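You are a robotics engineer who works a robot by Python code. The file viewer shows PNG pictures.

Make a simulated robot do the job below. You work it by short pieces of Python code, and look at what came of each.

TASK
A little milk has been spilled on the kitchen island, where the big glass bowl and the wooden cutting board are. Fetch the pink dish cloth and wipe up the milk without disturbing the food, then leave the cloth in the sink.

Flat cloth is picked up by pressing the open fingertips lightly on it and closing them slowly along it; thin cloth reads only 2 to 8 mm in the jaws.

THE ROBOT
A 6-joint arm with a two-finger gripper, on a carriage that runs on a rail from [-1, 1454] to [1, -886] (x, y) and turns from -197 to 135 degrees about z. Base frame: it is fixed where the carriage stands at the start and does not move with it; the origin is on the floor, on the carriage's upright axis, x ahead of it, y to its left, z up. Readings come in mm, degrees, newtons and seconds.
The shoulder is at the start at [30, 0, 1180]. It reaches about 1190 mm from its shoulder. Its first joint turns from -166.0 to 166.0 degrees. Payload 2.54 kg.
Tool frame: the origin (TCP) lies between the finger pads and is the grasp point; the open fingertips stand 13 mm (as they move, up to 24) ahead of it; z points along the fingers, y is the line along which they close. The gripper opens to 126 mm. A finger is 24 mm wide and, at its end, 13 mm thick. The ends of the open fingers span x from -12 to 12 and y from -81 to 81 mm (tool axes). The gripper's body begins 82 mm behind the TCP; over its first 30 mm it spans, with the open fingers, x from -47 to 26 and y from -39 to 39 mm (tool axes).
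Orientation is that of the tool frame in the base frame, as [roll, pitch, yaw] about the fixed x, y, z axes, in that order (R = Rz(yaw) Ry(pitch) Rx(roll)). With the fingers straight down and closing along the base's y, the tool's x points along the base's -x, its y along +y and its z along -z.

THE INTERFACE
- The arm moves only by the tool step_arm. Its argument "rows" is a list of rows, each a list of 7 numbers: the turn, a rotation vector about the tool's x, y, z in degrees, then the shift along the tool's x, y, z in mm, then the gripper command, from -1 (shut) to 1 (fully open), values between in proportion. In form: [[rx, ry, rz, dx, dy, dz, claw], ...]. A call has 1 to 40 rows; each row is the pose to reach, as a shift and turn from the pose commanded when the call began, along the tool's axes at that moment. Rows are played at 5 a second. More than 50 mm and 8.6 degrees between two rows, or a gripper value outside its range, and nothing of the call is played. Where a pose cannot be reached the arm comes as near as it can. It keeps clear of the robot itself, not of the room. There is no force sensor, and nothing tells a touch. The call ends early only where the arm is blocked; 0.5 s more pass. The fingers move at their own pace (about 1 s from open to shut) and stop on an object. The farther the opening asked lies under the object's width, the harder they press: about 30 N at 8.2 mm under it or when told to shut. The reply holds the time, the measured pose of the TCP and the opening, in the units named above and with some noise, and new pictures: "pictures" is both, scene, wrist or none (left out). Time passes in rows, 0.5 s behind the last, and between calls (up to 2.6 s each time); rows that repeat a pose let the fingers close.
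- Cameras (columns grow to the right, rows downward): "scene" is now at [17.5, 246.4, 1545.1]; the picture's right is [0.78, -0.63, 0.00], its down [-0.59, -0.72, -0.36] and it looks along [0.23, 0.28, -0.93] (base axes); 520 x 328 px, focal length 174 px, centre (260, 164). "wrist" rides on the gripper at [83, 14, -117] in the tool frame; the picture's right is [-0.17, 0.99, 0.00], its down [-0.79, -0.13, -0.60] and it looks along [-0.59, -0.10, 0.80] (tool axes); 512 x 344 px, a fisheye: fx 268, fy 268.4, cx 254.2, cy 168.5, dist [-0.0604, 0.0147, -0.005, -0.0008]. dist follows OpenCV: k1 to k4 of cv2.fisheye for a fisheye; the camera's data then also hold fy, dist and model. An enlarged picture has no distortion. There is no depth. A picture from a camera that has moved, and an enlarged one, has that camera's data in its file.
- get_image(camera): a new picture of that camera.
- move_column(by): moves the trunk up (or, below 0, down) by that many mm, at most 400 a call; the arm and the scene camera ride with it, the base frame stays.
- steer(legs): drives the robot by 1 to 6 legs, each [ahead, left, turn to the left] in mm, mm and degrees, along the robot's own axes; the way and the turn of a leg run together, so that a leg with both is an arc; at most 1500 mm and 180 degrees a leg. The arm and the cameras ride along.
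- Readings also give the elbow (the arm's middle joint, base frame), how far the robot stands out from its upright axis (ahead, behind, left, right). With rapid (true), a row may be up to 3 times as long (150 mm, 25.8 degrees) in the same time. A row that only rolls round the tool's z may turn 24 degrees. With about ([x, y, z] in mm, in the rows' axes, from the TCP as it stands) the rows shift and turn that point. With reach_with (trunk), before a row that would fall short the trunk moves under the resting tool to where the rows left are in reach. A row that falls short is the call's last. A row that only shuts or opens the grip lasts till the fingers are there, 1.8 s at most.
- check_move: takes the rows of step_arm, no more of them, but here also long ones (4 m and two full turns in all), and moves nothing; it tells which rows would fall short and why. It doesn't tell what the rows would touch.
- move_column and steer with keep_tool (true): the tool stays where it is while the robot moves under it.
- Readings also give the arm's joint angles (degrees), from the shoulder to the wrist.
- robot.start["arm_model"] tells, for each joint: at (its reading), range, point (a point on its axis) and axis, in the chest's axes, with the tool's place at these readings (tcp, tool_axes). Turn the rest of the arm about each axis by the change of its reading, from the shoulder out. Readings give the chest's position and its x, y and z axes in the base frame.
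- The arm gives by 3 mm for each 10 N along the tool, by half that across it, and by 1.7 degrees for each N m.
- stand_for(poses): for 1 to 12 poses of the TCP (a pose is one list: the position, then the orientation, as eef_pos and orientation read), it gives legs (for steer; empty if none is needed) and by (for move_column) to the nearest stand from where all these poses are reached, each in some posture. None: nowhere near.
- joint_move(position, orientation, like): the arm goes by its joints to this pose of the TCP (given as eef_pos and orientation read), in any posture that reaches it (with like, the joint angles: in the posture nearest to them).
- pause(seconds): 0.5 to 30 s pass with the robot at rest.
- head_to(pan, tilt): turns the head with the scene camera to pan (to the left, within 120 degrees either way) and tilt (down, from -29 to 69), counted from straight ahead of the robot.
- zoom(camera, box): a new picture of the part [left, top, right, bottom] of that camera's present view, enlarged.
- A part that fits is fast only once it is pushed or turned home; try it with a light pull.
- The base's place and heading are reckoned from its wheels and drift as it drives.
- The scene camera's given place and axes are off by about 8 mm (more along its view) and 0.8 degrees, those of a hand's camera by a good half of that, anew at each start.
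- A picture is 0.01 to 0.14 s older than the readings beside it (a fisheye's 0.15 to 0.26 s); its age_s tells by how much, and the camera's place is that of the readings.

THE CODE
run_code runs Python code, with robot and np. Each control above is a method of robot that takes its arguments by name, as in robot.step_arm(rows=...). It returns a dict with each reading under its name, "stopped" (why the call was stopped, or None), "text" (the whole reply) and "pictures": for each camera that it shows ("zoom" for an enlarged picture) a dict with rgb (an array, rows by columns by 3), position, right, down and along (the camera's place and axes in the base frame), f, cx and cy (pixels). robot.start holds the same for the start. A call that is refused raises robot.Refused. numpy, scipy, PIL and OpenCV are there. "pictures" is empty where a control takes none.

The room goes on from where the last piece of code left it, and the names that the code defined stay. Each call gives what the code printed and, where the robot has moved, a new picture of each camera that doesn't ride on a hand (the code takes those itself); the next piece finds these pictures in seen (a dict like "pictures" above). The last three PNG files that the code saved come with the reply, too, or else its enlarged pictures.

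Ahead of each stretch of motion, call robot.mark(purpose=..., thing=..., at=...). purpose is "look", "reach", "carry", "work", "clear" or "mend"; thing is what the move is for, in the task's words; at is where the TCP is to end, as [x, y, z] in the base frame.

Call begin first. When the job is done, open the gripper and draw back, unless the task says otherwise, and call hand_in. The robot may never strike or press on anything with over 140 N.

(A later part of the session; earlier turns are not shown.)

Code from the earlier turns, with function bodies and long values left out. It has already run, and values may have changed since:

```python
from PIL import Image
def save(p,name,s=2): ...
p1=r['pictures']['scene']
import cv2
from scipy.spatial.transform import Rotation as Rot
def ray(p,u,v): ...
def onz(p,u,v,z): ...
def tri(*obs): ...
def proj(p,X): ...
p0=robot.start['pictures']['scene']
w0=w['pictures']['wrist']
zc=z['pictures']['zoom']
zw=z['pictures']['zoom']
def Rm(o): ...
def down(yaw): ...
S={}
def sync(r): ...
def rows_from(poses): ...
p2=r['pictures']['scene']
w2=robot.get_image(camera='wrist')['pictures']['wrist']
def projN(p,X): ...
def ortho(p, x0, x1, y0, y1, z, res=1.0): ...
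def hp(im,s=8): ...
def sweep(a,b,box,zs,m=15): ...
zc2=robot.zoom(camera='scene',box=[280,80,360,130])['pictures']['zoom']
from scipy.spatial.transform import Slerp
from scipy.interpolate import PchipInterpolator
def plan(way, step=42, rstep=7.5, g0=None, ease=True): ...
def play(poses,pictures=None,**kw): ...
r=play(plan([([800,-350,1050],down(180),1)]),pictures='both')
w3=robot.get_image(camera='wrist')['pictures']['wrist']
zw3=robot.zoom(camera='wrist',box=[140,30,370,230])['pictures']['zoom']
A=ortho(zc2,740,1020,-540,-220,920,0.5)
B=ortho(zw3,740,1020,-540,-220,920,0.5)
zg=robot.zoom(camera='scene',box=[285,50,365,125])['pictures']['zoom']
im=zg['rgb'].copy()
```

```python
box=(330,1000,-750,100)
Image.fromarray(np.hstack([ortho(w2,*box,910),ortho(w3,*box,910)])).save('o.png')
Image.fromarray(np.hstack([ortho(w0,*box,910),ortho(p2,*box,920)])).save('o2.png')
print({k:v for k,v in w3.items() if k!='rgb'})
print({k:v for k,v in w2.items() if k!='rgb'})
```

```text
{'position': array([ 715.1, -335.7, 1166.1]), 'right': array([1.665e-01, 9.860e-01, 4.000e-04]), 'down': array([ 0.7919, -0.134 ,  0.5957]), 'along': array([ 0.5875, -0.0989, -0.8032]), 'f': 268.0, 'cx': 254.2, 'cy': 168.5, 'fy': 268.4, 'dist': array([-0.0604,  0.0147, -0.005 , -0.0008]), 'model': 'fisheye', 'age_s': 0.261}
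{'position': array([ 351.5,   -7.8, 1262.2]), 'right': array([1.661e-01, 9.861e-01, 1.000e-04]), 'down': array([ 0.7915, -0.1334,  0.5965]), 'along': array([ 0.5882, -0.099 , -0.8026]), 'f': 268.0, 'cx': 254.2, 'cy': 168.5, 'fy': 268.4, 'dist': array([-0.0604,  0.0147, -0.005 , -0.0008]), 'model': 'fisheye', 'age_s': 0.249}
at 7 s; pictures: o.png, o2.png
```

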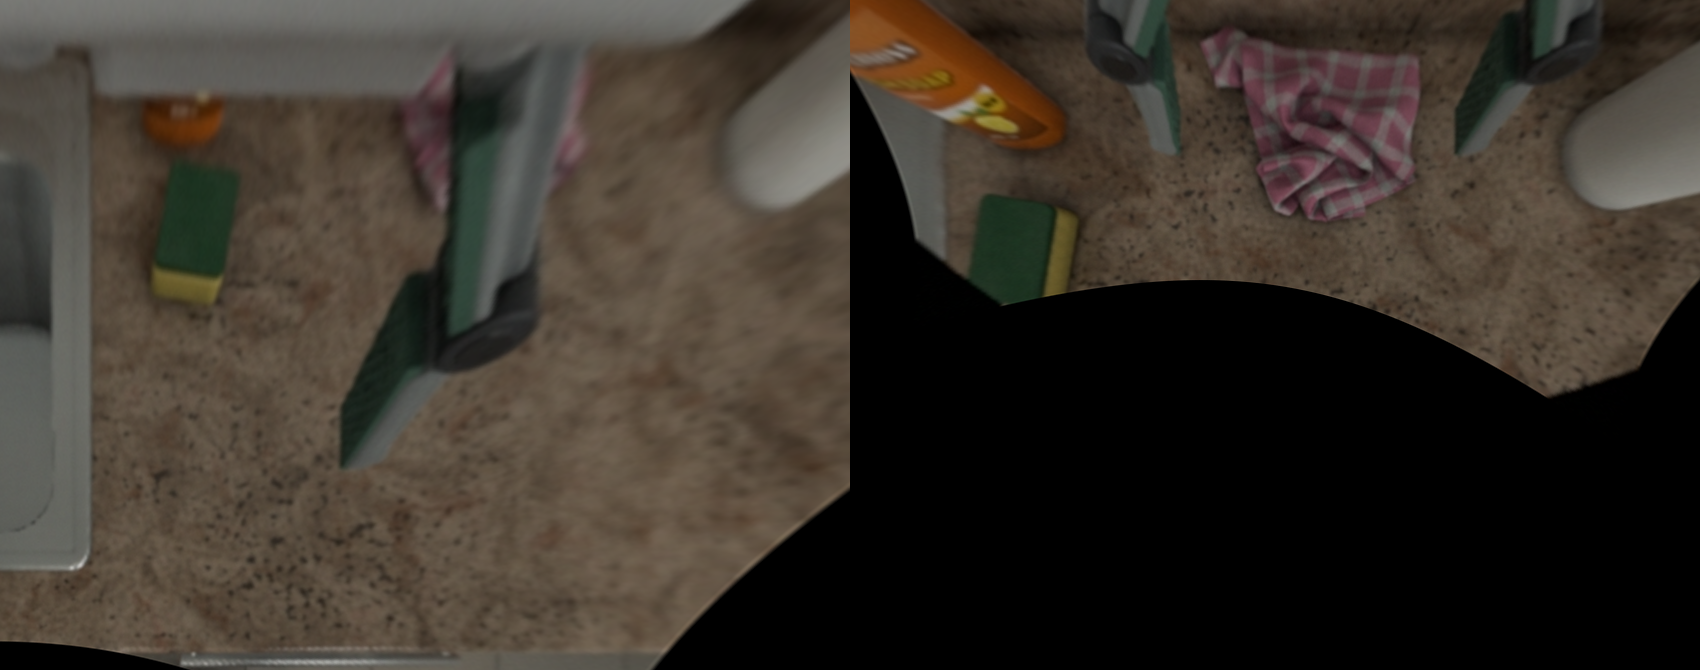

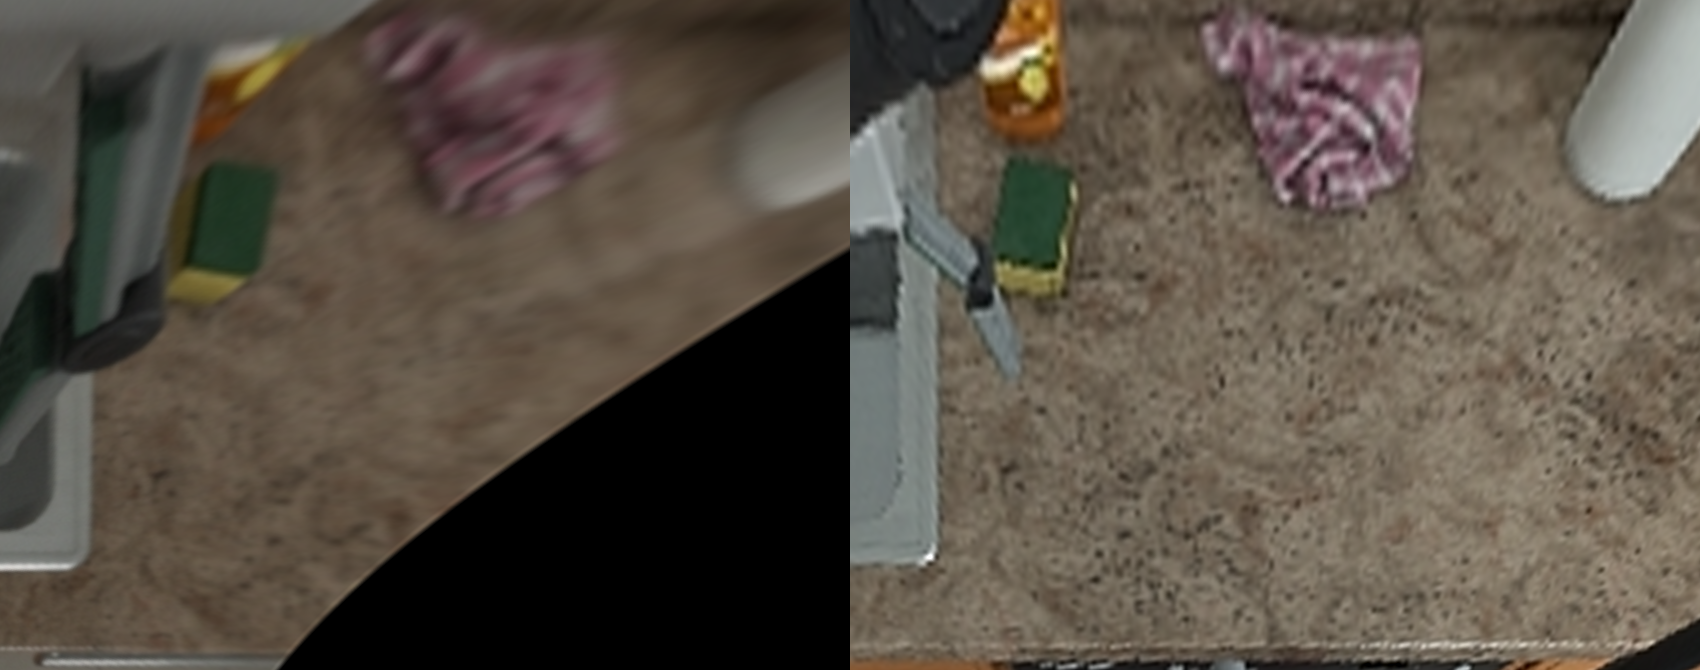

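```python
from scipy.optimize import least_squares
def zoom(cam,box): return robot.zoom(camera=cam,box=box)['pictures']['zoom']
def valid(p,box,z_):
    q=dict(p); q['rgb']=np.full(p['rgb'].shape,255,np.uint8); return ortho(q,*box,z_)[...,0]>250
def match(a,b,box,za,zb,h=30,m=25,thr=0.55,stepp=35,excl=None,blur=1.5):
    x0,x1,y0,y1=box
    def f(im):
        g=cv2.cvtColor(im,cv2.COLOR_RGB2GRAY).astype(np.float32); return cv2.GaussianBlur(g,(0,0),blur)-cv2.GaussianBlur(g,(0,0),8)
    Ia,Ib=ortho(a,*box,za),ortho(b,*box,zb); A,B=f(Ia),f(Ib)
    def gran(I):
        I=cv2.GaussianBlur(I,(0,0),3).astype(float); rg=I[...,0]/(I[...,1]+1); gb=I[...,1]/(I[...,2]+1)
        return (rg>1.05)&(rg<1.5)&(gb>1.07)&(gb<1.6)
    va,vb=valid(a,box,za)&gran(Ia),valid(b,box,zb)&gran(Ib); out=[]
    for i in range(h+m,A.shape[0]-h-m,stepp):
        for j in range(h+m,A.shape[1]-h-m,stepp):
            if va[i-h:i+h,j-h:j+h].mean()<0.995: continue
            if excl and excl(x1-i,y1-j): continue
            c=cv2.matchTemplate(B[i-h-m:i+h+m,j-h-m:j+h+m],A[i-h:i+h,j-h:j+h],cv2.TM_CCOEFF_NORMED); _,mx,_,(lj,li)=cv2.minMaxLoc(c)
            if mx<thr or min(li,lj)<1 or max(li,lj)>2*m-1: continue
            di=li-m+0.5*(c[li-1,lj]-c[li+1,lj])/(c[li-1,lj]-2*mx+c[li+1,lj]); dj=lj-m+0.5*(c[li,lj-1]-c[li,lj+1])/(c[li,lj-1]-2*mx+c[li,lj+1])
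            ii,jj=int(i+di),int(j+dj)
            if vb[ii-h:ii+h,jj-h:jj+h].mean()<0.995: continue
            Xa=np.array([x1-i,y1-j,za],float);Xb=np.array([x1-i-di,y1-j-dj,zb],float)
            out.append((Xa,Xb,mx))
    return out
def Cm(p): return np.array([p['right'],p['down'],p['along']],float).T
zs_a=zoom('scene',[260,95,390,190]); zs_b=zoom('scene',[170,95,300,190])
zw_a=zoom('wrist',[0,0,260,200]); zw_b=zoom('wrist',[250,0,500,200])
# name: (picture, camera kind, pose group, stand)
V={'w0':(w0,'w','w0',0),'zw':(zw,'w','w0',0),'w2':(w2,'w','w2',1),'w3':(w3,'w','w3',1),'zw_a':(zw_a,'w','w3',1),'zw_b':(zw_b,'w','w3',1),
   'p0':(p0,'s','p0',0),'p1':(p1,'s','p1',0),'zc':(zc,'s','p1',0),'p2':(p2,'s','p2',1),'zc2':(zc2,'s','p2',1),'zs_a':(zs_a,'s','p3',1),'zs_b':(zs_b,'s','p3',1)}
def z0(n): return 910 if V[n][1]=='w' else 920
M=[]
names=list(V)
for i,a in enumerate(names):
    for b in names[i+1:]:
        if V[a][2]==V[b][2]: continue
        mm=match(V[a][0],V[b][0],(310,1000,-800,1000),z0(a),z0(b),excl=lambda x,y: x>920 or x<385)
        if mm:
            d=np.array([x[1]-x[0] for x in mm]); print(a,b,len(mm),np.median(d,0).round(1),d.std(0).round(1))
            M.append((a,b,np.array([x[0] for x in mm]),np.array([x[1] for x in mm]),'c'))
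Image.fromarray(zs_a['rgb']).save('z1.png')
```

```text
w0 w2 91 [-0.1 -0.6  0. ] [1.3 3.  0. ]
w0 w3 7 [-1.1  3.7  0. ] [0.9 3.3 0. ]
w0 zw_a 15 [2.1 4.8 0. ] [1.7 2.4 0. ]
w0 zw_b 22 [1.2 2.3 0. ] [1.3 1.5 0. ]
w0 p0 163 [10.8  9.  10. ] [1.4 4.1 0. ]
w0 p1 211 [ 6.3  2.4 10. ] [2.  2.4 0. ]
w0 zc 11 [ 5.9  1.1 10. ] [1.1 1.1 0. ]
w0 p2 190 [ 5.7  2.3 10. ] [1.8 2.  0. ]
w0 zc2 15 [ 4.9  3.2 10. ] [1.  1.8 0. ]
w0 zs_a 74 [ 5.3  0.7 10. ] [0.7 1.9 0. ]
w0 zs_b 80 [ 4.7 -0.2 10. ] [0.8 1.9 0. ]
zw w2 52 [-1.9  2.4  0. ] [0.8 2.  0. ]
zw w3 24 [-2.6  8.   0. ] [1.1 2.7 0. ]
zw zw_a 34 [-0.7  6.5  0. ] [1.6 2.5 0. ]
zw zw_b 25 [-0.3  2.5  0. ] [1.8 1.7 0. ]
zw p0 21 [10.5  3.7 10. ] [0.2 1.3 0. ]
zw p1 79 [ 7.1  1.6 10. ] [0.7 1.6 0. ]
zw zc 16 [ 4.1  1.7 10. ] [0.5 0.6 0. ]
zw p2 78 [ 6.3  4.8 10. ] [0.5 2.  0. ]
zw zc2 26 [ 3.4  3.7 10. ] [0.7 1.5 0. ]
zw zs_a 78 [ 4.2  3.  10. ] [0.6 1.8 0. ]
zw zs_b 34 [ 3.8  2.2 10. ] [0.5 1.5 0. ]
w2 w3 30 [-0.2  5.3  0. ] [0.9 2.3 0. ]
w2 zw_a 39 [1.  5.8 0. ] [1.2 1.1 0. ]
w2 zw_b 18 [0.7 0.4 0. ] [1.2 1.  0. ]
w2 p0 83 [11.1  3.8 10. ] [1.7 2.9 0. ]
w2 p1 171 [ 7.9 -0.1 10. ] [1.6 1.8 0. ]
w2 zc 16 [ 6.4 -0.6 10. ] [0.4 0.3 0. ]
w2 p2 196 [ 7.2  2.2 10. ] [1.1 1.1 0. ]
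w2 zc2 21 [ 5.9  1.3 10. ] [0.7 0.6 0. ]
w2 zs_a 137 [ 5.3  0.7 10. ] [0.6 0.7 0. ]
w2 zs_b 80 [ 5.   1.1 10. ] [0.6 0.5 0. ]
w3 p0 1 [12.7  3.9 10. ] [0. 0. 0.]
w3 p1 27 [ 9.2 -7.2 10. ] [1.  3.2 0. ]
w3 zc 8 [ 7.2 -1.9 10. ] [0.4 2.1 0. ]
w3 p2 30 [ 8.4 -2.4 10. ] [0.7 2.8 0. ]
w3 zc2 11 [ 6.5 -2.8 10. ] [0.5 1.9 0. ]
w3 zs_a 28 [ 6.2 -4.  10. ] [0.7 2.6 0. ]
w3 zs_b 7 [ 6.3  1.  10. ] [0.3 0.6 0. ]
zw_a p1 55 [ 8.1 -7.1 10. ] [1.6 2.5 0. ]
zw_a zc 2 [ 7.3 -6.2 10. ] [0.2 0.  0. ]
zw_a p2 55 [ 7.2 -3.1 10. ] [1.3 1.9 0. ]
zw_a zc2 8 [ 6.2 -3.3 10. ] [0.6 0.8 0. ]
zw_a zs_a 44 [ 4.8 -4.1 10. ] [1.1 1.4 0. ]
zw_b p0 13 [10.   3.5 10. ] [1.1 0.8 0. ]
zw_b p1 24 [ 7.4 -0.1 10. ] [1.6 1.2 0. ]
zw_b zc 11 [ 6.4 -1.9 10. ] [0.6 0.9 0. ]
zw_b p2 26 [ 6.9  2.4 10. ] [1.2 1.  0. ]
zw_b zc2 10 [ 5.3 -0.  10. ] [0.5 0.5 0. ]
zw_b zs_a 26 [ 4.4  0.6 10. ] [1.2 1.  0. ]
zw_b zs_b 22 [ 4.5  0.7 10. ] [1.2 0.9 0. ]
p0 p1 205 [-4.4 -5.   0. ] [1.1 1.9 0. ]
p0 zc 5 [-6.3 -4.4  0. ] [0.4 0.6 0. ]
p0 p2 194 [-4.9 -6.3  0. ] [1.3 3.8 0. ]
p0 zc2 2 [-6.9 -3.   0. ] [0.1 0.2 0. ]
p0 zs_a 60 [-6.2 -2.3  0. ] [0.5 0.4 0. ]
p0 zs_b 81 [-6.2 -2.6  0. ] [0.5 0.8 0. ]
p1 p2 309 [-0.6  1.8  0. ] [0.6 2.6 0. ]
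p1 zc2 24 [-3.8  0.4  0. ] [0.9 1.1 0. ]
p1 zs_a 154 [-2.5  0.9  0. ] [0.8 1.  0. ]
p1 zs_b 95 [-2.5 -0.1  0. ] [0.6 0.8 0. ]
zc p2 20 [1.5 4.7 0. ] [0.5 0.3 0. ]
zc zc2 19 [-1.   2.1  0. ] [4.5 1.5 0. ]
zc zs_a 22 [-0.8  2.5  0. ] [0.1 0.5 0. ]
zc zs_b 18 [-0.8  2.4  0. ] [0.1 0.2 0. ]
p2 zs_a 169 [-1.9 -1.6  0. ] [0.4 0.3 0. ]
p2 zs_b 94 [-1.8 -1.9  0. ] [0.4 0.3 0. ]
zc2 zs_a 27 [0.2 0.4 0. ] [0.1 0.1 0. ]
zc2 zs_b 14 [0.2 0.4 0. ] [0.1 0.  0. ]
at 7 s; pictures: z1.png
```

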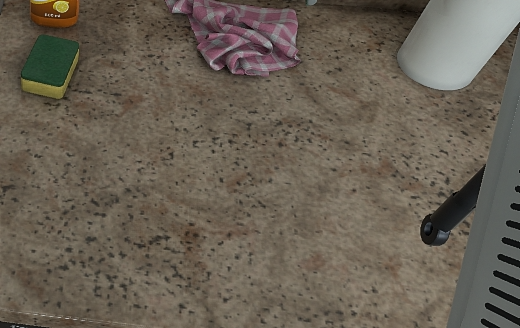

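```python
def ortho(p,x0,x1,y0,y1,z,res=1.0):
    xs=np.arange(x1,x0,-res); ys=np.arange(y1,y0,-res)
    X=np.stack(np.broadcast_arrays(xs[:,None],ys[None,:],np.float64(z)),-1)
    u,v=projN(p,X)
    return cv2.remap(p['rgb'],(u-0.5).astype(np.float32),(v-0.5).astype(np.float32),cv2.INTER_CUBIC)
def allmatch(names,box,excl,plane,zf=z0,verbose=False):
    out=[]
    for i,a in enumerate(names):
        for b in names[i+1:]:
            if V[a][2]==V[b][2]: continue
            mm=match(V[a][0],V[b][0],box,zf(a),zf(b),excl=excl)
            if mm:
                d=np.array([x[1]-x[0] for x in mm])
                if verbose: print(a,b,len(mm),np.median(d,0).round(1),d.std(0).round(1))
                out.append((a,b,np.array([x[0] for x in mm]),np.array([x[1] for x in mm]),plane))
    return out
M=allmatch(list(V),(310,1000,-800,1000),lambda x,y: x>920 or x<385,'c')
def ba(M,verbose=True):
    groups=sorted({V[n][2] for m in M for n in m[:2]}); stands=sorted({V[n][3] for m in M for n in m[:2]}); planes=sorted({m[4] for m in M})
    ng,ns,npl=len(groups),len(stands),len(planes)
    sig=np.r_[[4,4,6],[.5]*3,[3,3,4],[.3]*3,np.tile([.8,.8,.8,.1,.1,.1],ng),np.tile([1.5,3,.15],ns),[50]*npl]
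    def cam(x,n):
        p,k,g,s=V[n]; C=Cm(p); o=np.array(p['position'],float); e=x[0:6] if k=='s' else x[6:12]; gi=12+6*groups.index(g); e=e+x[gi:gi+6]
        o2=o+C@e[:3]; Rw=C@Rot.from_rotvec(e[3:],degrees=True).as_matrix()@np.linalg.inv(C)
        si=12+6*ng+3*stands.index(s); Rz=Rot.from_euler('z',x[si+2],degrees=True).as_matrix(); c=np.array([0,STY[s],0])
        return Rz@(o2-c)+c+[x[si],x[si+1],0],Rz@Rw,o
    def res(y):
        x=y*sig; out=[y]
        for a,b,Xa,Xb,pl in M:
            zc_=910+x[-npl+planes.index(pl)]; P=[]
            for n,X in ((a,Xa),(b,Xb)):
                o2,Rw,o=cam(x,n); d=(X-o)@Rw.T; P.append(o2+d*((zc_-o2[2])/d[:,2:3]))
            out.append(((P[0]-P[1])[:,:2]/(0.8*np.sqrt(max(1,len(Xa)/15)))).ravel())
        return np.concatenate(out)
    s=least_squares(res,np.zeros(len(sig)),loss='soft_l1'); x=s.x*sig; cov=np.linalg.inv(s.jac.T@s.jac); sd=np.sqrt(np.diag(cov))*sig
    if verbose:
        print('scene',x[:6].round(2),sd[:6].round(2)); print('wrist',x[6:12].round(2),sd[6:12].round(2))
        print('stands',x[12+6*ng:-npl].round(2)); print('planes',planes,(910+x[-npl:]).round(1),sd[-npl:].round(1),'rms',np.sqrt(np.mean(s.fun**2)).round(2))
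    return x
STY={0:0,1:-372}
X_=ba(M)
def corr(p,k):
    e=X_[0:6] if k=='s' else X_[6:12]; C=Cm(p); q=dict(p); q['position']=np.array(p['position'])+C@e[:3]; C2=C@Rot.from_rotvec(e[3:],degrees=True).as_matrix()
    q['right'],q['down'],q['along']=C2.T; return q
```

```text
scene [-2.300e+00  1.050e+00  1.089e+01 -2.400e-01 -2.600e-01  1.000e-02] [1.72 2.25 3.73 0.06 0.08 0.12]
wrist [ 5.13  4.39  1.03  0.52  0.07 -0.09] [2.12 2.42 3.59 0.08 0.1  0.12]
stands [-0.2  -1.23 -0.    0.2   1.23 -0.02]
planes ['c'] [910.5] [4.1] rms 0.3
at 7 s; pictures: none, as the robot has not moved
```

```python
robot.mark(purpose="reach",thing="pink dish cloth",at=[856,-378,927])
poses=plan([([848,-374,985],down(180),1),([856,-378,945],down(180),1)],step=32)
poses+=[(np.array([856,-378,z_]),down(180),1) for z_ in (934,927)]
r=play(poses,pictures='none')
w4=robot.get_image(camera='wrist')['pictures']['wrist']; save(w4,'w4.png',2)
save(zoom('scene',[285,65,365,130]),'z1.png',2)
```

```text
cmd [ 856 -378  927] got [855.0, -376.9, 926.1] [-179.9, 0.1, 179.9] grip 124.8 t 9.2 joints [0.2, 60.2, 0.0, 125.6, 0.0, 90.0, -0.2]
at 9 s; pictures: scene, w4.png, z1.png
```

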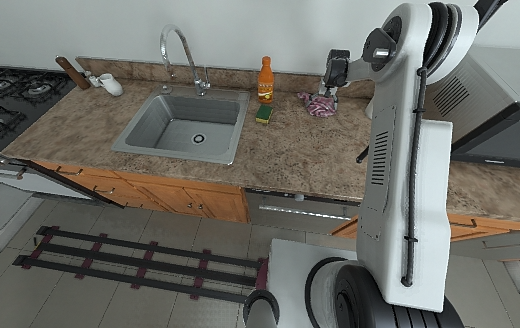

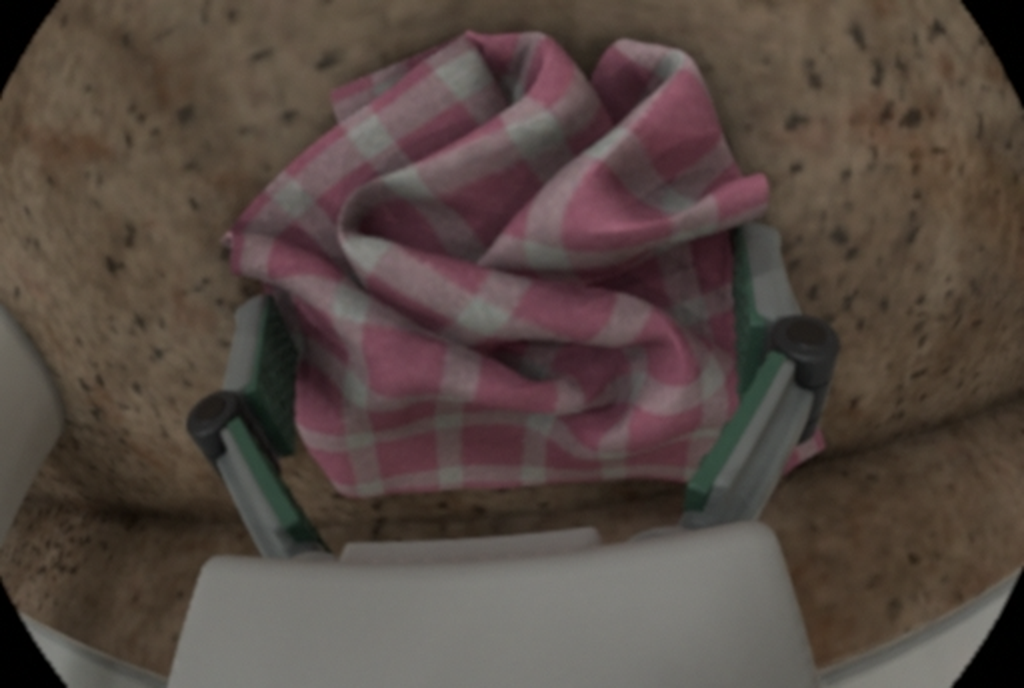

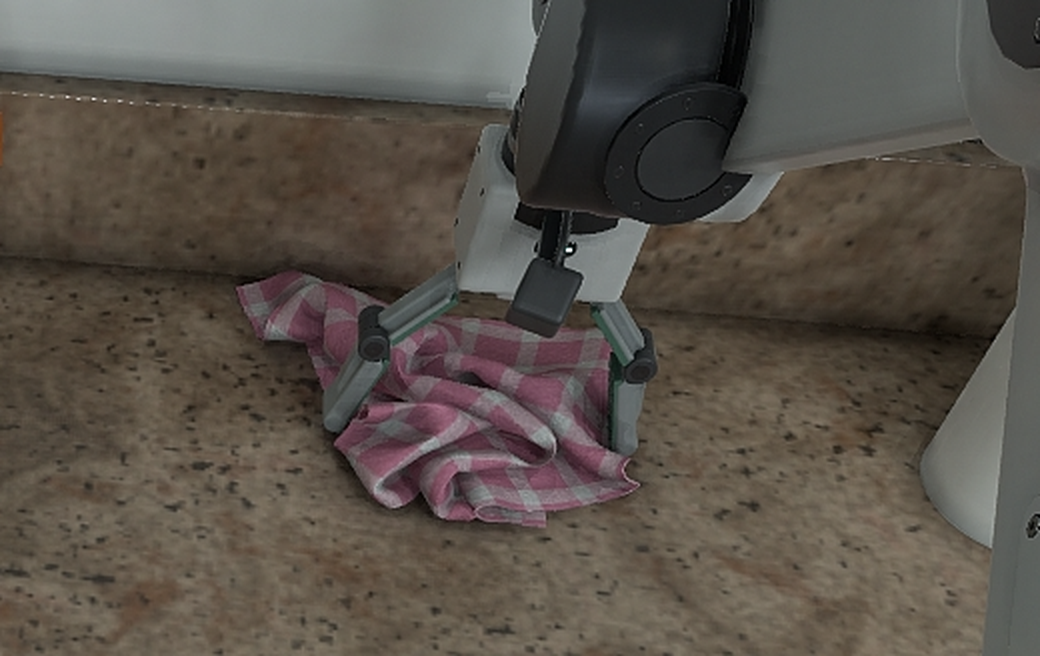

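```python
V['w4']=(w4,'w','w4',1)
for b in ['w3','zw_a','zw_b','zc2','zs_a','zc']:
    mm=match(w4,V[b][0],(680,1000,-640,-120),910,z0(b),h=18,m=15,stepp=14,excl=lambda x,y:x>935)
    if mm:
        d=np.array([x[1]-x[0] for x in mm]); print(b,len(mm),np.median(d,0).round(1),d.std(0).round(1))
        M.append(('w4',b,np.array([x[0] for x in mm]),np.array([x[1] for x in mm]),'c'))
X_=ba(M)
zf=zoom('scene',[285,65,365,130])
# fingertip outer/near corners
print(tri((corr(w4,'w'),775/2,232/2),(corr(zf,'s'),325/2,425/2)))
print(tri((corr(w4,'w'),240/2,310/2),(corr(zf,'s'),636/2,450/2)))
```

```text
w3 72 [ 0.8 -4.8  0. ] [1.2 4.6 0. ]
zw_a 49 [ 1.3 -5.8  0. ] [1.4 1.4 0. ]
zw_b 25 [1.1 4.  0. ] [0.9 1.  0. ]
zc2 114 [ 7.3  0.7 10. ] [3.2 6.5 0. ]
zs_a 131 [ 7.8 -8.6 10. ] [2.1 7.  0. ]
zc 86 [ 9.   0.6 10. ] [2.  5.8 0. ]
scene [-2.450e+00  9.600e-01  1.073e+01 -2.400e-01 -2.700e-01  1.000e-02] [1.72 2.26 3.79 0.06 0.08 0.11]
wrist [ 5.49  4.88  1.19  0.51  0.06 -0.1 ] [2.02 2.42 3.64 0.07 0.09 0.1 ]
stands [-0.2  -0.78 -0.    0.2   0.78 -0.02]
planes ['c'] [909.4] [4.] rms 0.31
(array([ 844. , -293.8,  917.7]), [1.3, 1.3])
(array([ 845.2, -456.2,  917.4]), [0.0, 0.0])
at 9 s; pictures: 027_zoom.png
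```

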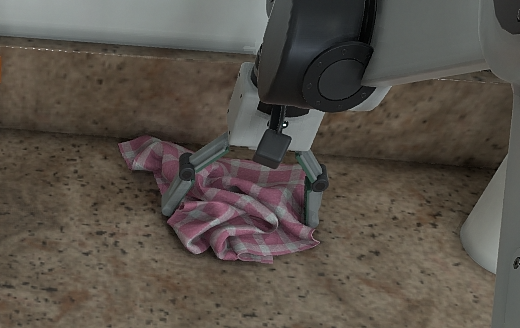

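```python
robot.mark(purpose="reach",thing="pink dish cloth",at=[856,-378,929])
poses=[(np.array([856,-378,z_]),down(180),g) for z_,g in ((927,.82),(927.5,.64),(928.5,.46),(929.5,.28),(930,.1),(930,-.1))]
r=play(poses,pictures='none')
zc_touch=r['eef_pos'][2]
poses=[(np.array([856,-378,z_]),down(180),g) for z_,g in ((930,-.3),(930,-.5),(929.5,-.7),(929,-.85),(929,-1),(929,-1))]
r=play(poses,pictures='none')
w5=robot.get_image(camera='wrist')['pictures']['wrist']; save(w5,'w5.png',2)
save(zoom('scene',[285,65,365,130]),'z1.png',2)
```

```text
cmd [ 856 -378  930] got [853.9, -377.0, 935.1] [-179.8, -0.1, -179.9] grip 54.4 t 12.0 joints [0.1, 59.7, 0.0, 124.9, -0.2, 90.0, -0.3]
cmd [ 856 -378  929] got [854.3, -378.3, 934.2] [-179.8, 0.0, -179.8] grip 3.7 t 15.2 joints [0.1, 59.7, 0.0, 125.0, -0.2, 90.0, -0.4]
at 15 s; pictures: scene, w5.png, z1.png
```

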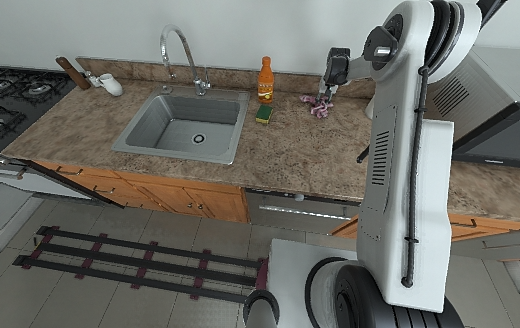

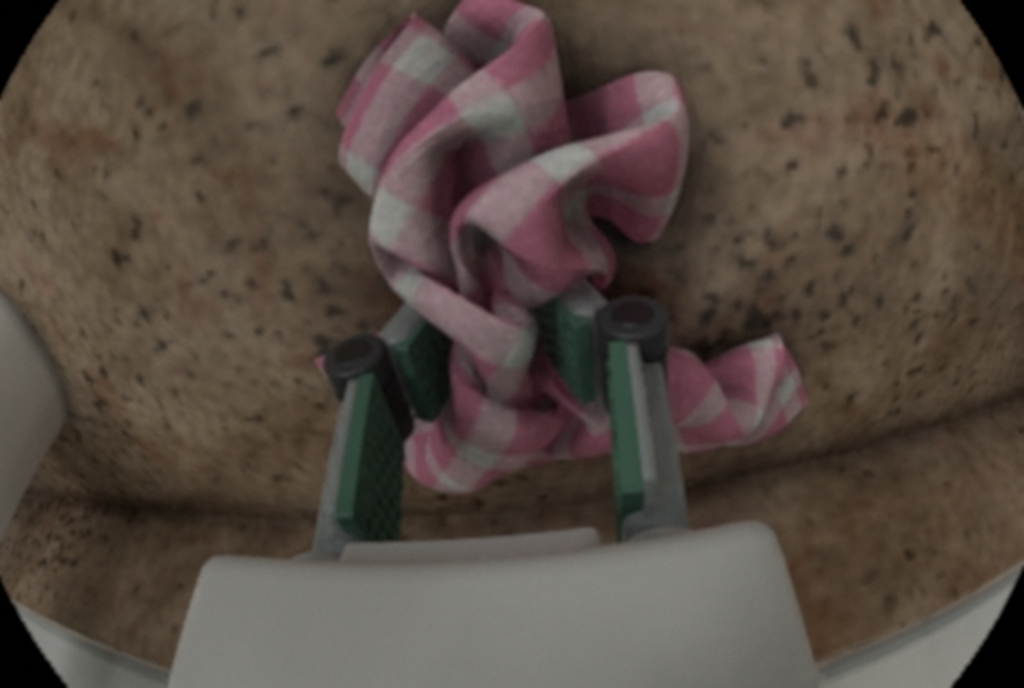

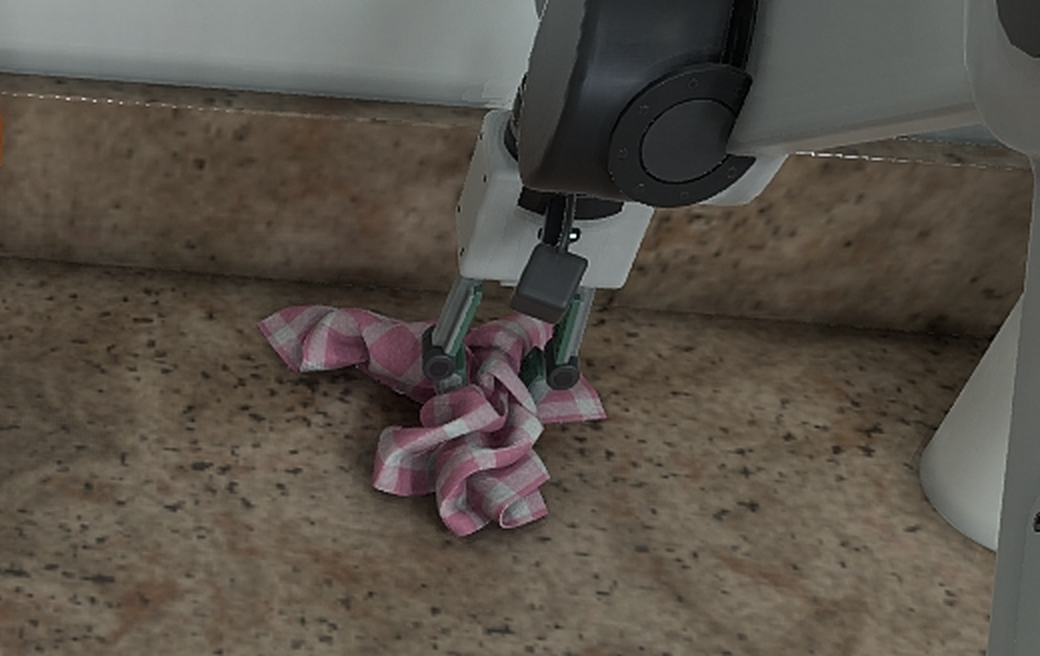

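```python
robot.mark(purpose="carry",thing="pink dish cloth",at=[480,-375,1200])
poses=plan([([850,-378,1000],down(180),-1),([770,-377,1120],down(180),-1),([480,-375,1200],down(180),-1)],step=38)
print(len(poses),robot.check_move(rows=rows_from(poses))['text'])
r=play(poses,pictures='none')
w6=robot.get_image(camera='wrist')['pictures']['wrist']; save(w6,'w6.png',2)
save(robot.get_image(camera='scene')['pictures']['scene'],'s.png',3)
```

```text
15 every row is in reach
cmd [ 480. -375. 1200.] got [480.4, -374.3, 1199.3] [-179.7, -0.3, -179.8] grip 3.7 t 18.8 joints [-0.1, -2.0, 0.0, 117.6, -0.2, 90.2, -0.2]
at 20 s; pictures: scene, w6.png, s.png
```

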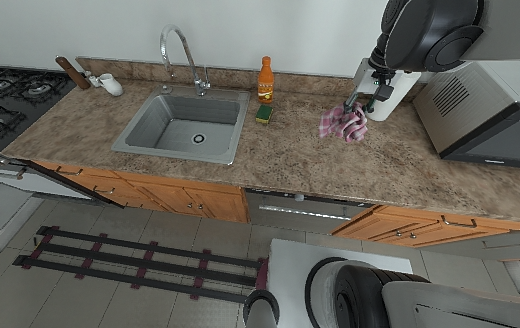

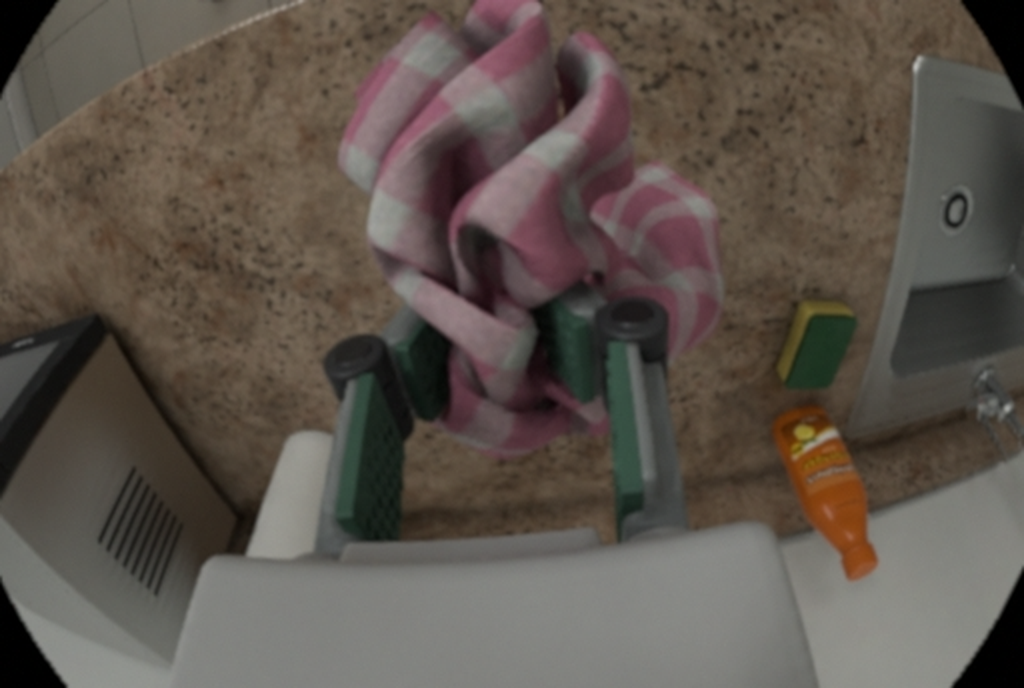

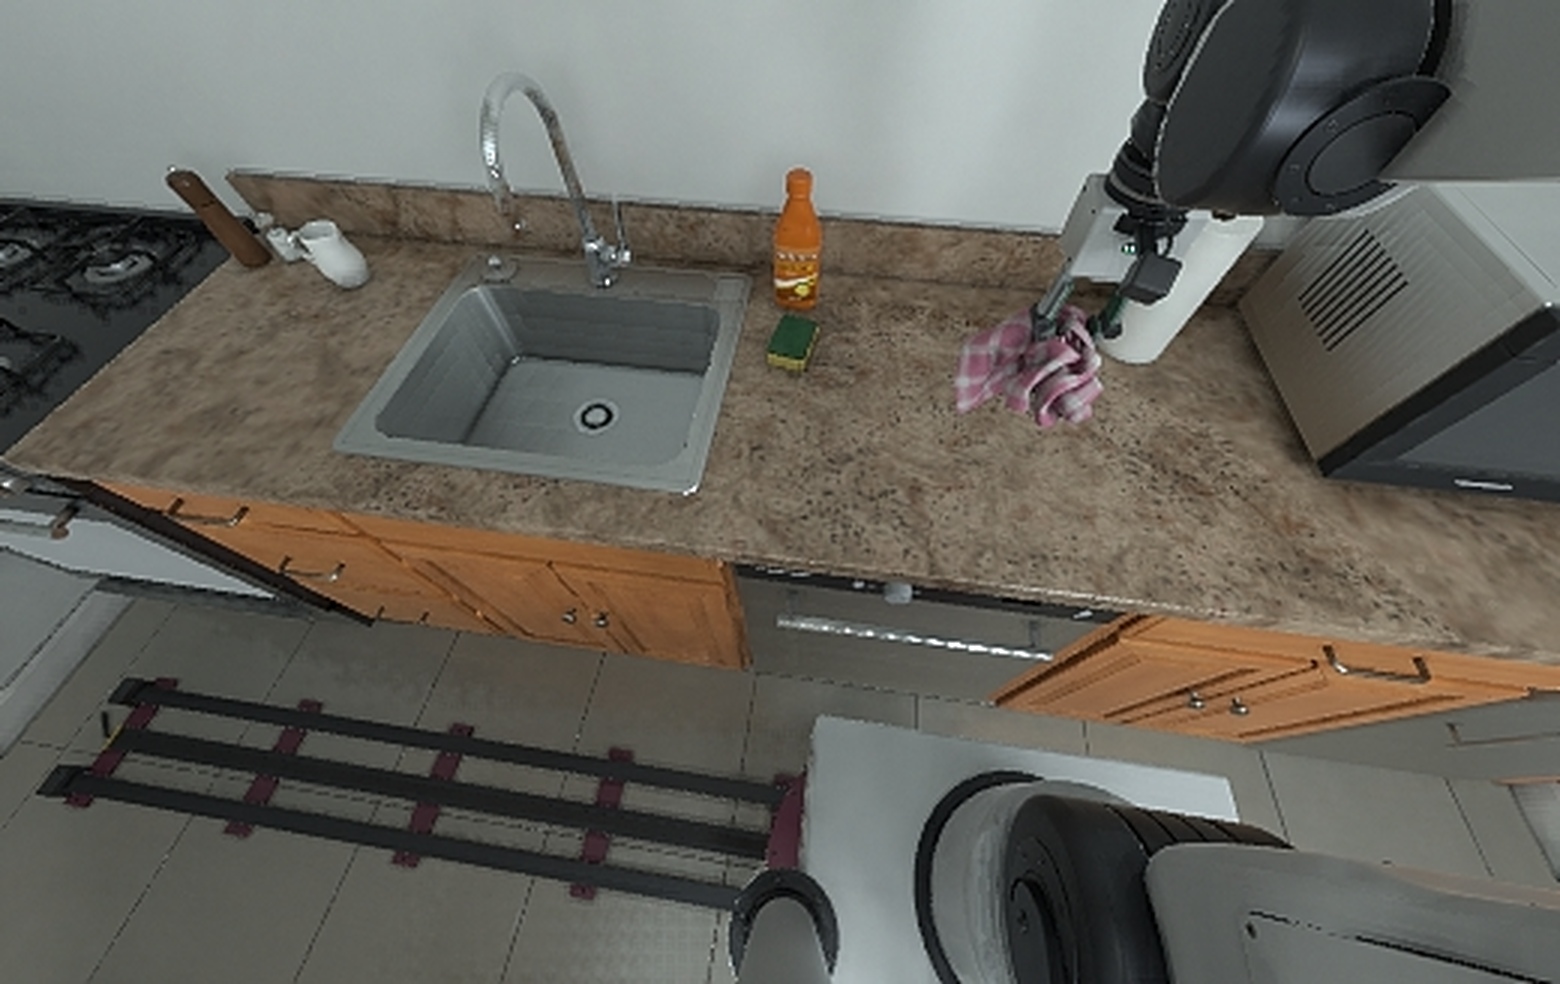

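```python
save(zoom('scene',[305,80,385,155]),'z1.png',2)
robot.mark(purpose="carry",thing="pink dish cloth",at=[-480,-372,1200])
r=robot.steer(legs=[[0,0,-100]])
print(r['text']); sync(r)
p7=r['pictures']['scene']; save(p7,'s.png',3)
w7=robot.get_image(camera='wrist')['pictures']['wrist']; save(w7,'w7.png',2)
```

```text
time: 24.7
eef_pos: [-89.4, -844.6, 1200.8]
orientation: [-180.0, -0.1, 79.1]
gripper_width: 3.3
joint angles: [0.0, -2.1, 0.0, 117.6, 0.0, 90.2, 0.0]
elbow: [-2.7, -389.0, 1625.5]
trunk travel left (down, up): [-400.0, 90.0]
robot x, y, heading: [1.2, -373.3, -100.7]
stands out: [754.0, 2045.0, 308.0, 517.0]
chest position: [0.7, -372.9, 1178.9]
chest axes: [[-0.188, -0.9822, 0.0], [0.9822, -0.188, 0.0001], [-0.0001, 0.0, 1.0]]
head pan, tilt: [8.0, 57.6]
at 25 s; pictures: scene, z1.png, s.png, w7.png
```

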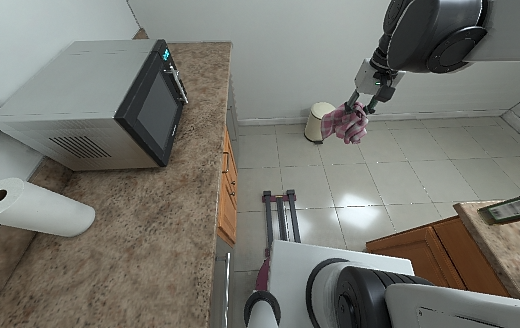

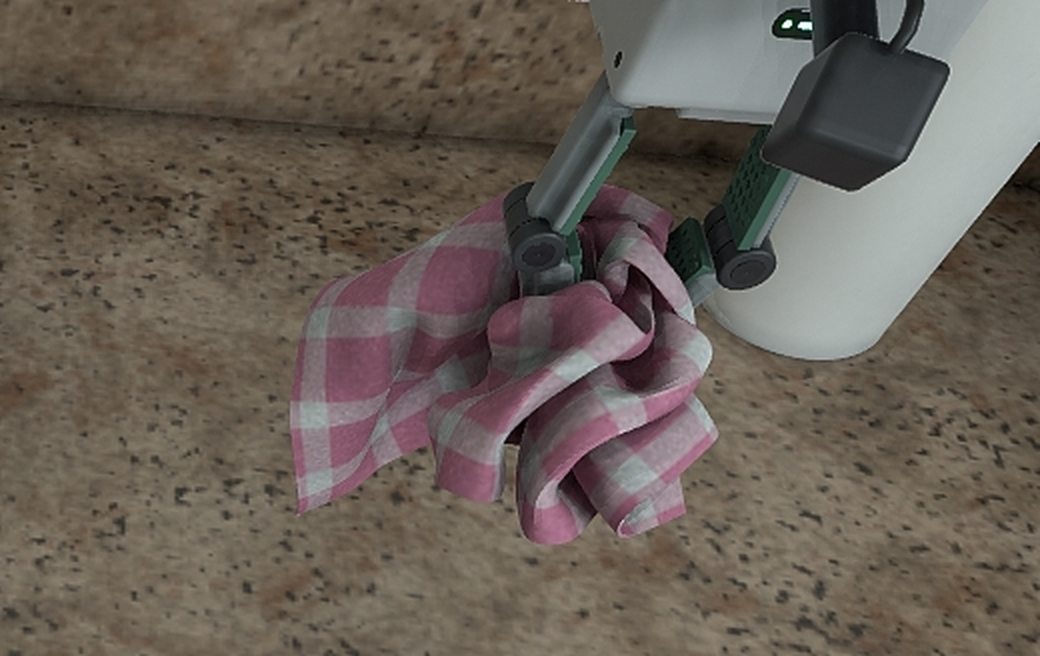

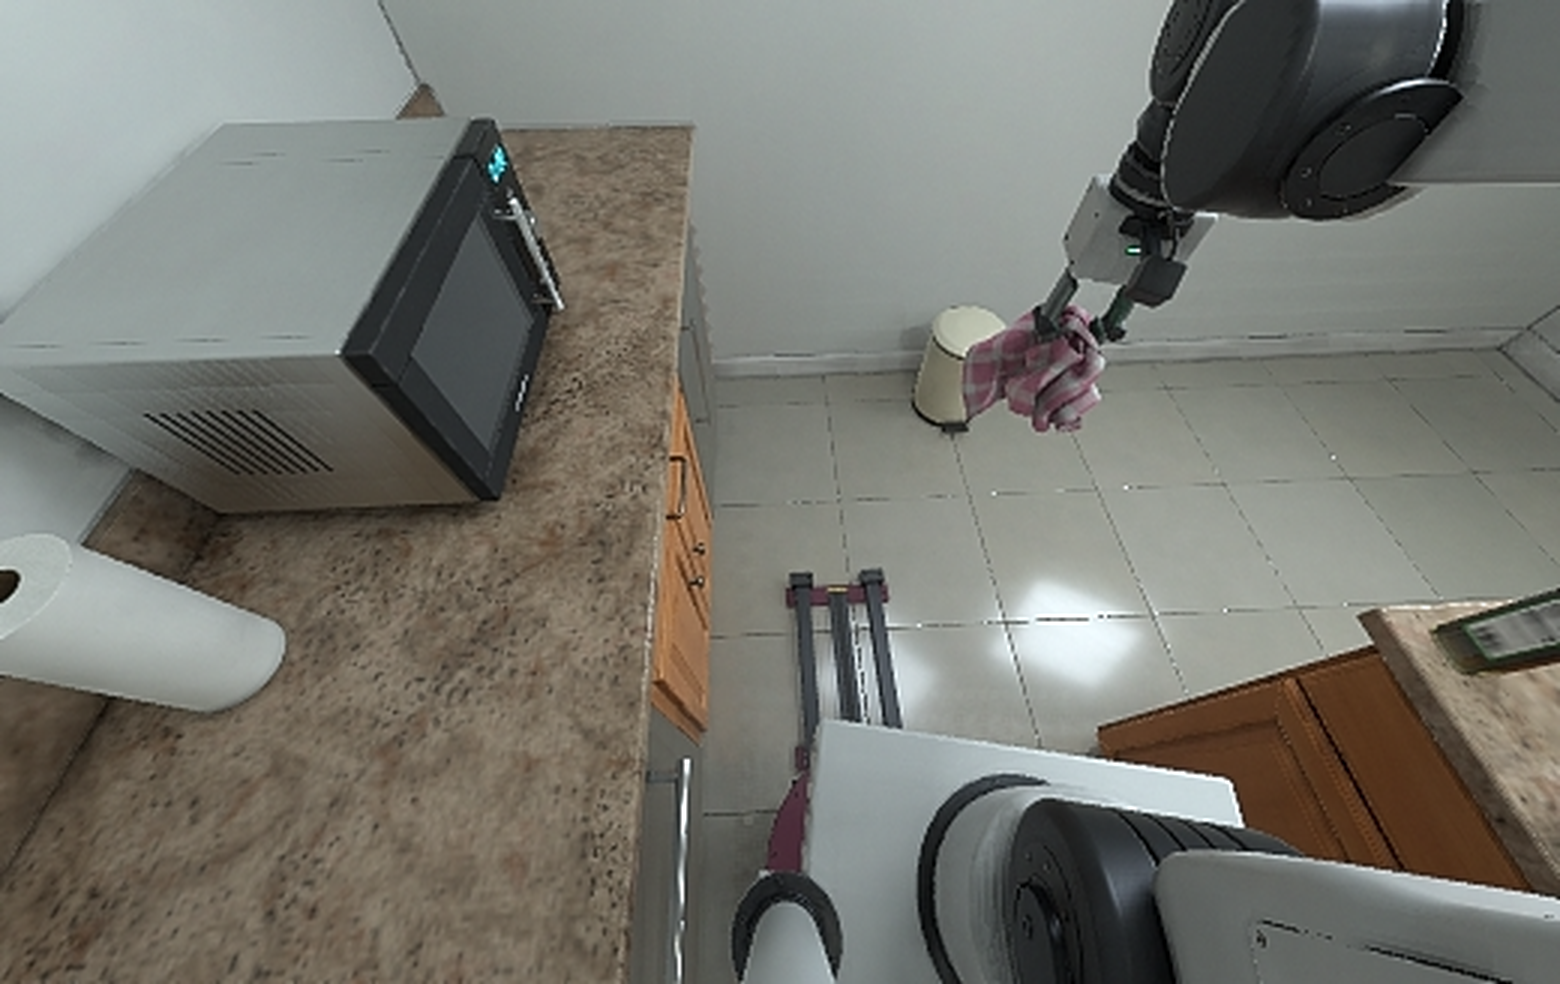

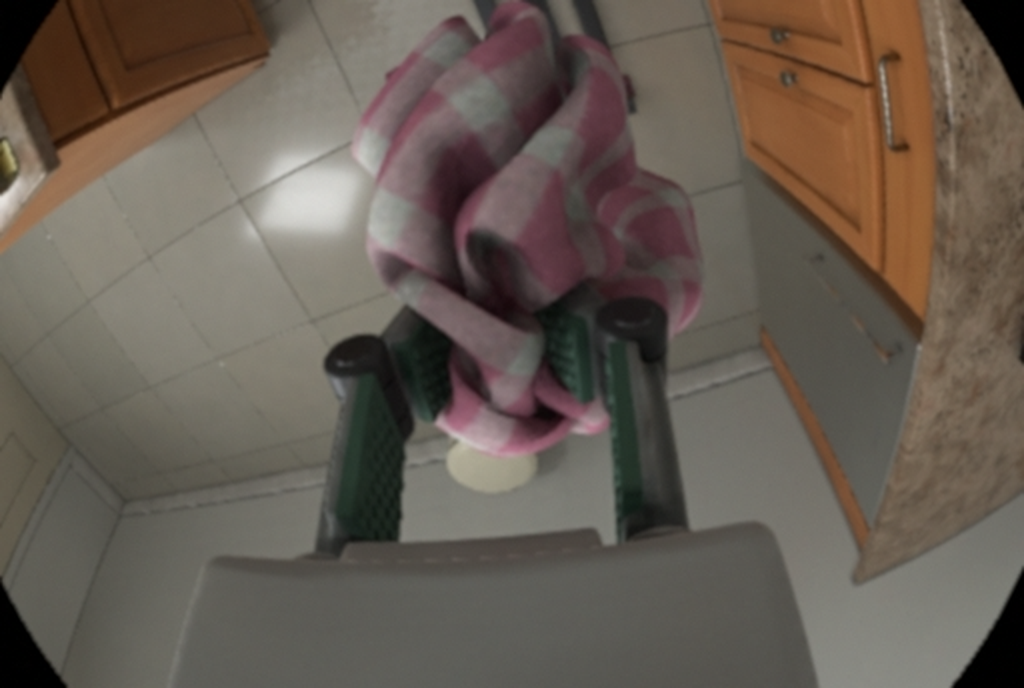

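```python
c7=corr(p7,'s')
for n,(u,v) in dict(corner=(1372,610),edge=(1555,860),bottle=(1462,655)).items(): print(n,onz(c7,u/3,v/3,911).round())
c0=corr(p0,'s')
for n,(u,v) in dict(islcorner=(78,553),isledge=(220,980),scale=(60,770),board=(130,960)).items(): print('  ',n,onz(c0,u/3,v/3,911).round())
```

```text
corner [-551. -660.  911.]
edge [-566. -402.  911.]
bottle [-622. -601.  911.]
   islcorner [-556.  919.  911.]
   isledge [-555.  387.  911.]
   scale [-631.  674.  911.]
   board [-618.  456.  911.]
at 25 s; pictures: none, as the robot has not moved
```

```python
r=robot.steer(legs=[[0,0,-79.3]])
print(r['text']); sync(r)
p8=r['pictures']['scene']; save(p8,'s.png',3)
w8=robot.get_image(camera='wrist')['pictures']['wrist']; save(w8,'w8.png',2)
```

```text
time: 28.7
eef_pos: [-477.5, -376.2, 1199.9]
orientation: [179.9, -0.2, 0.3]
gripper_width: 2.7
joint angles: [0.1, -2.1, 0.0, 117.6, 0.1, 90.2, 0.0]
elbow: [-13.4, -374.1, 1628.9]
trunk travel left (down, up): [-400.0, 90.0]
robot x, y, heading: [-1.2, -369.9, -179.5]
stands out: [526.0, 238.0, 743.0, 2058.0]
chest position: [0.7, -372.8, 1178.9]
chest axes: [[-1.0, -0.0058, 0.0], [0.0058, -1.0, 0.0001], [0.0, 0.0001, 1.0]]
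head pan, tilt: [8.0, 57.6]
at 30 s; pictures: scene, s.png, w8.png
```

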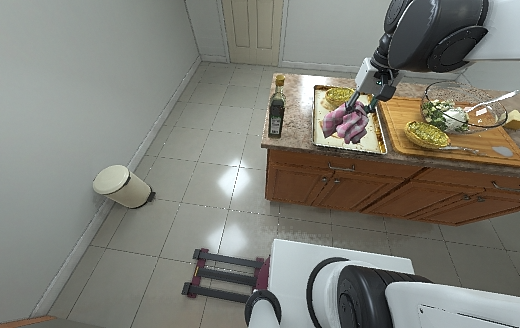

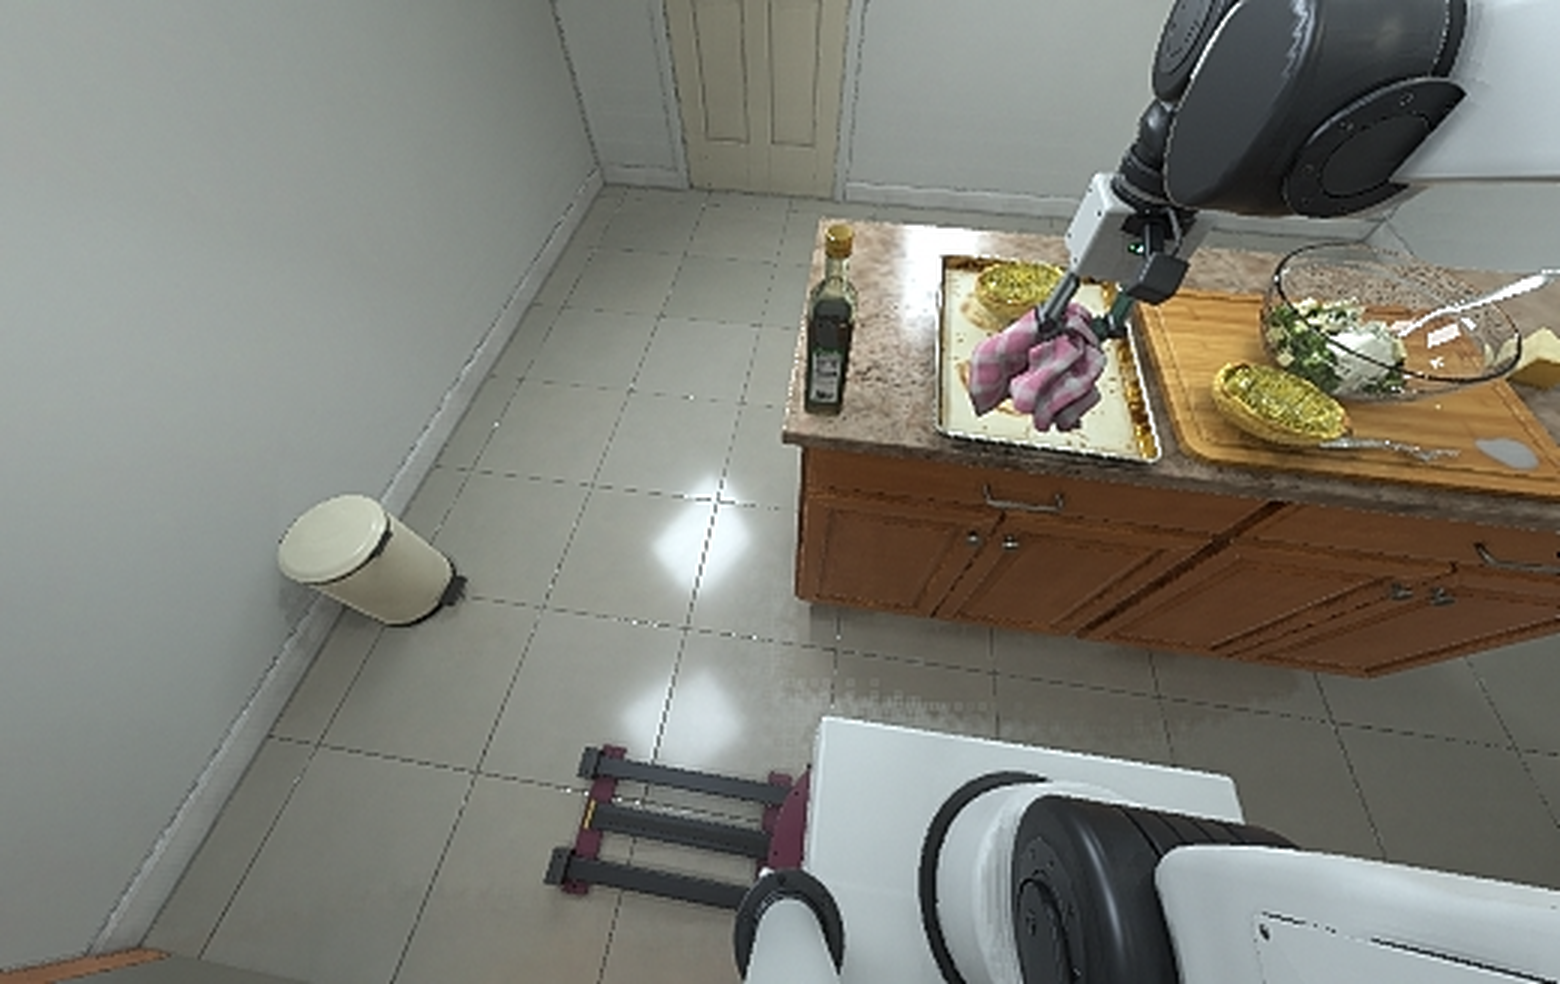

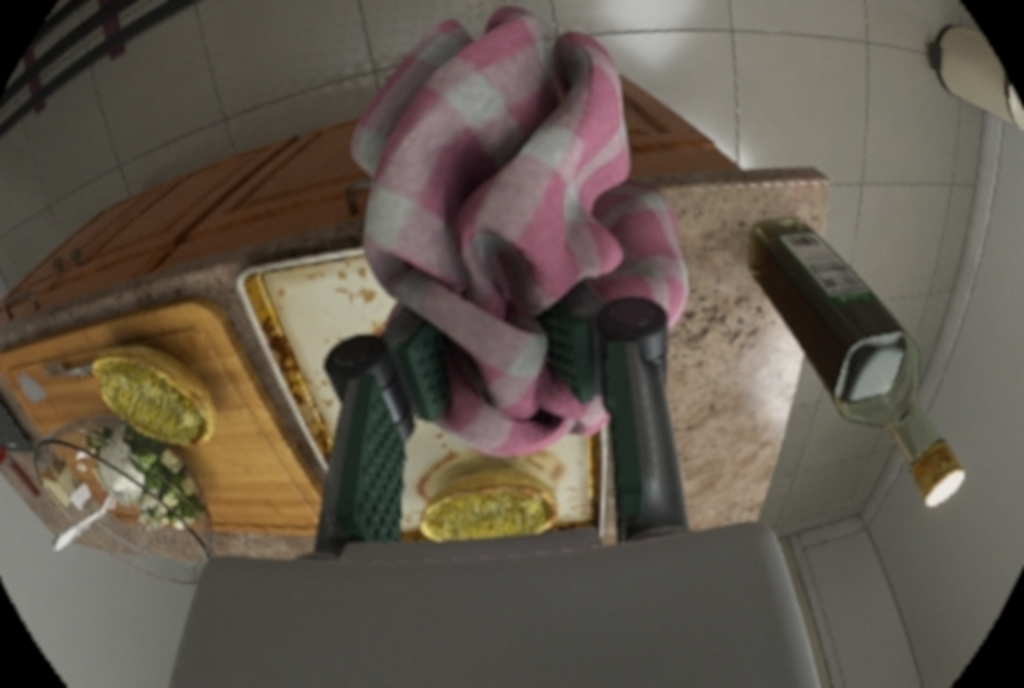

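```python
z8=zoom('scene',[440,115,520,170]); save(z8,'z1.png',2)
z8b=zoom('scene',[370,65,520,175]); save(z8b,'z2.png',2)
z8c=zoom('scene',[250,60,400,170]); save(z8c,'z3.png',2)
c8=corr(p8,'s')
for n,(u,v) in dict(milk=(1505,452),forktip=(1458,455),squash=(1280,410),bowl=(1385,370)).items(): print(n,onz(c8,u/3,v/3,930).round())
```

```text
milk [-661.  388.  930.]
forktip [-646.  318.  930.]
squash [-700.   94.  930.]
bowl [-814.  292.  930.]
at 30 s; pictures: z1.png, z2.png, z3.png
```

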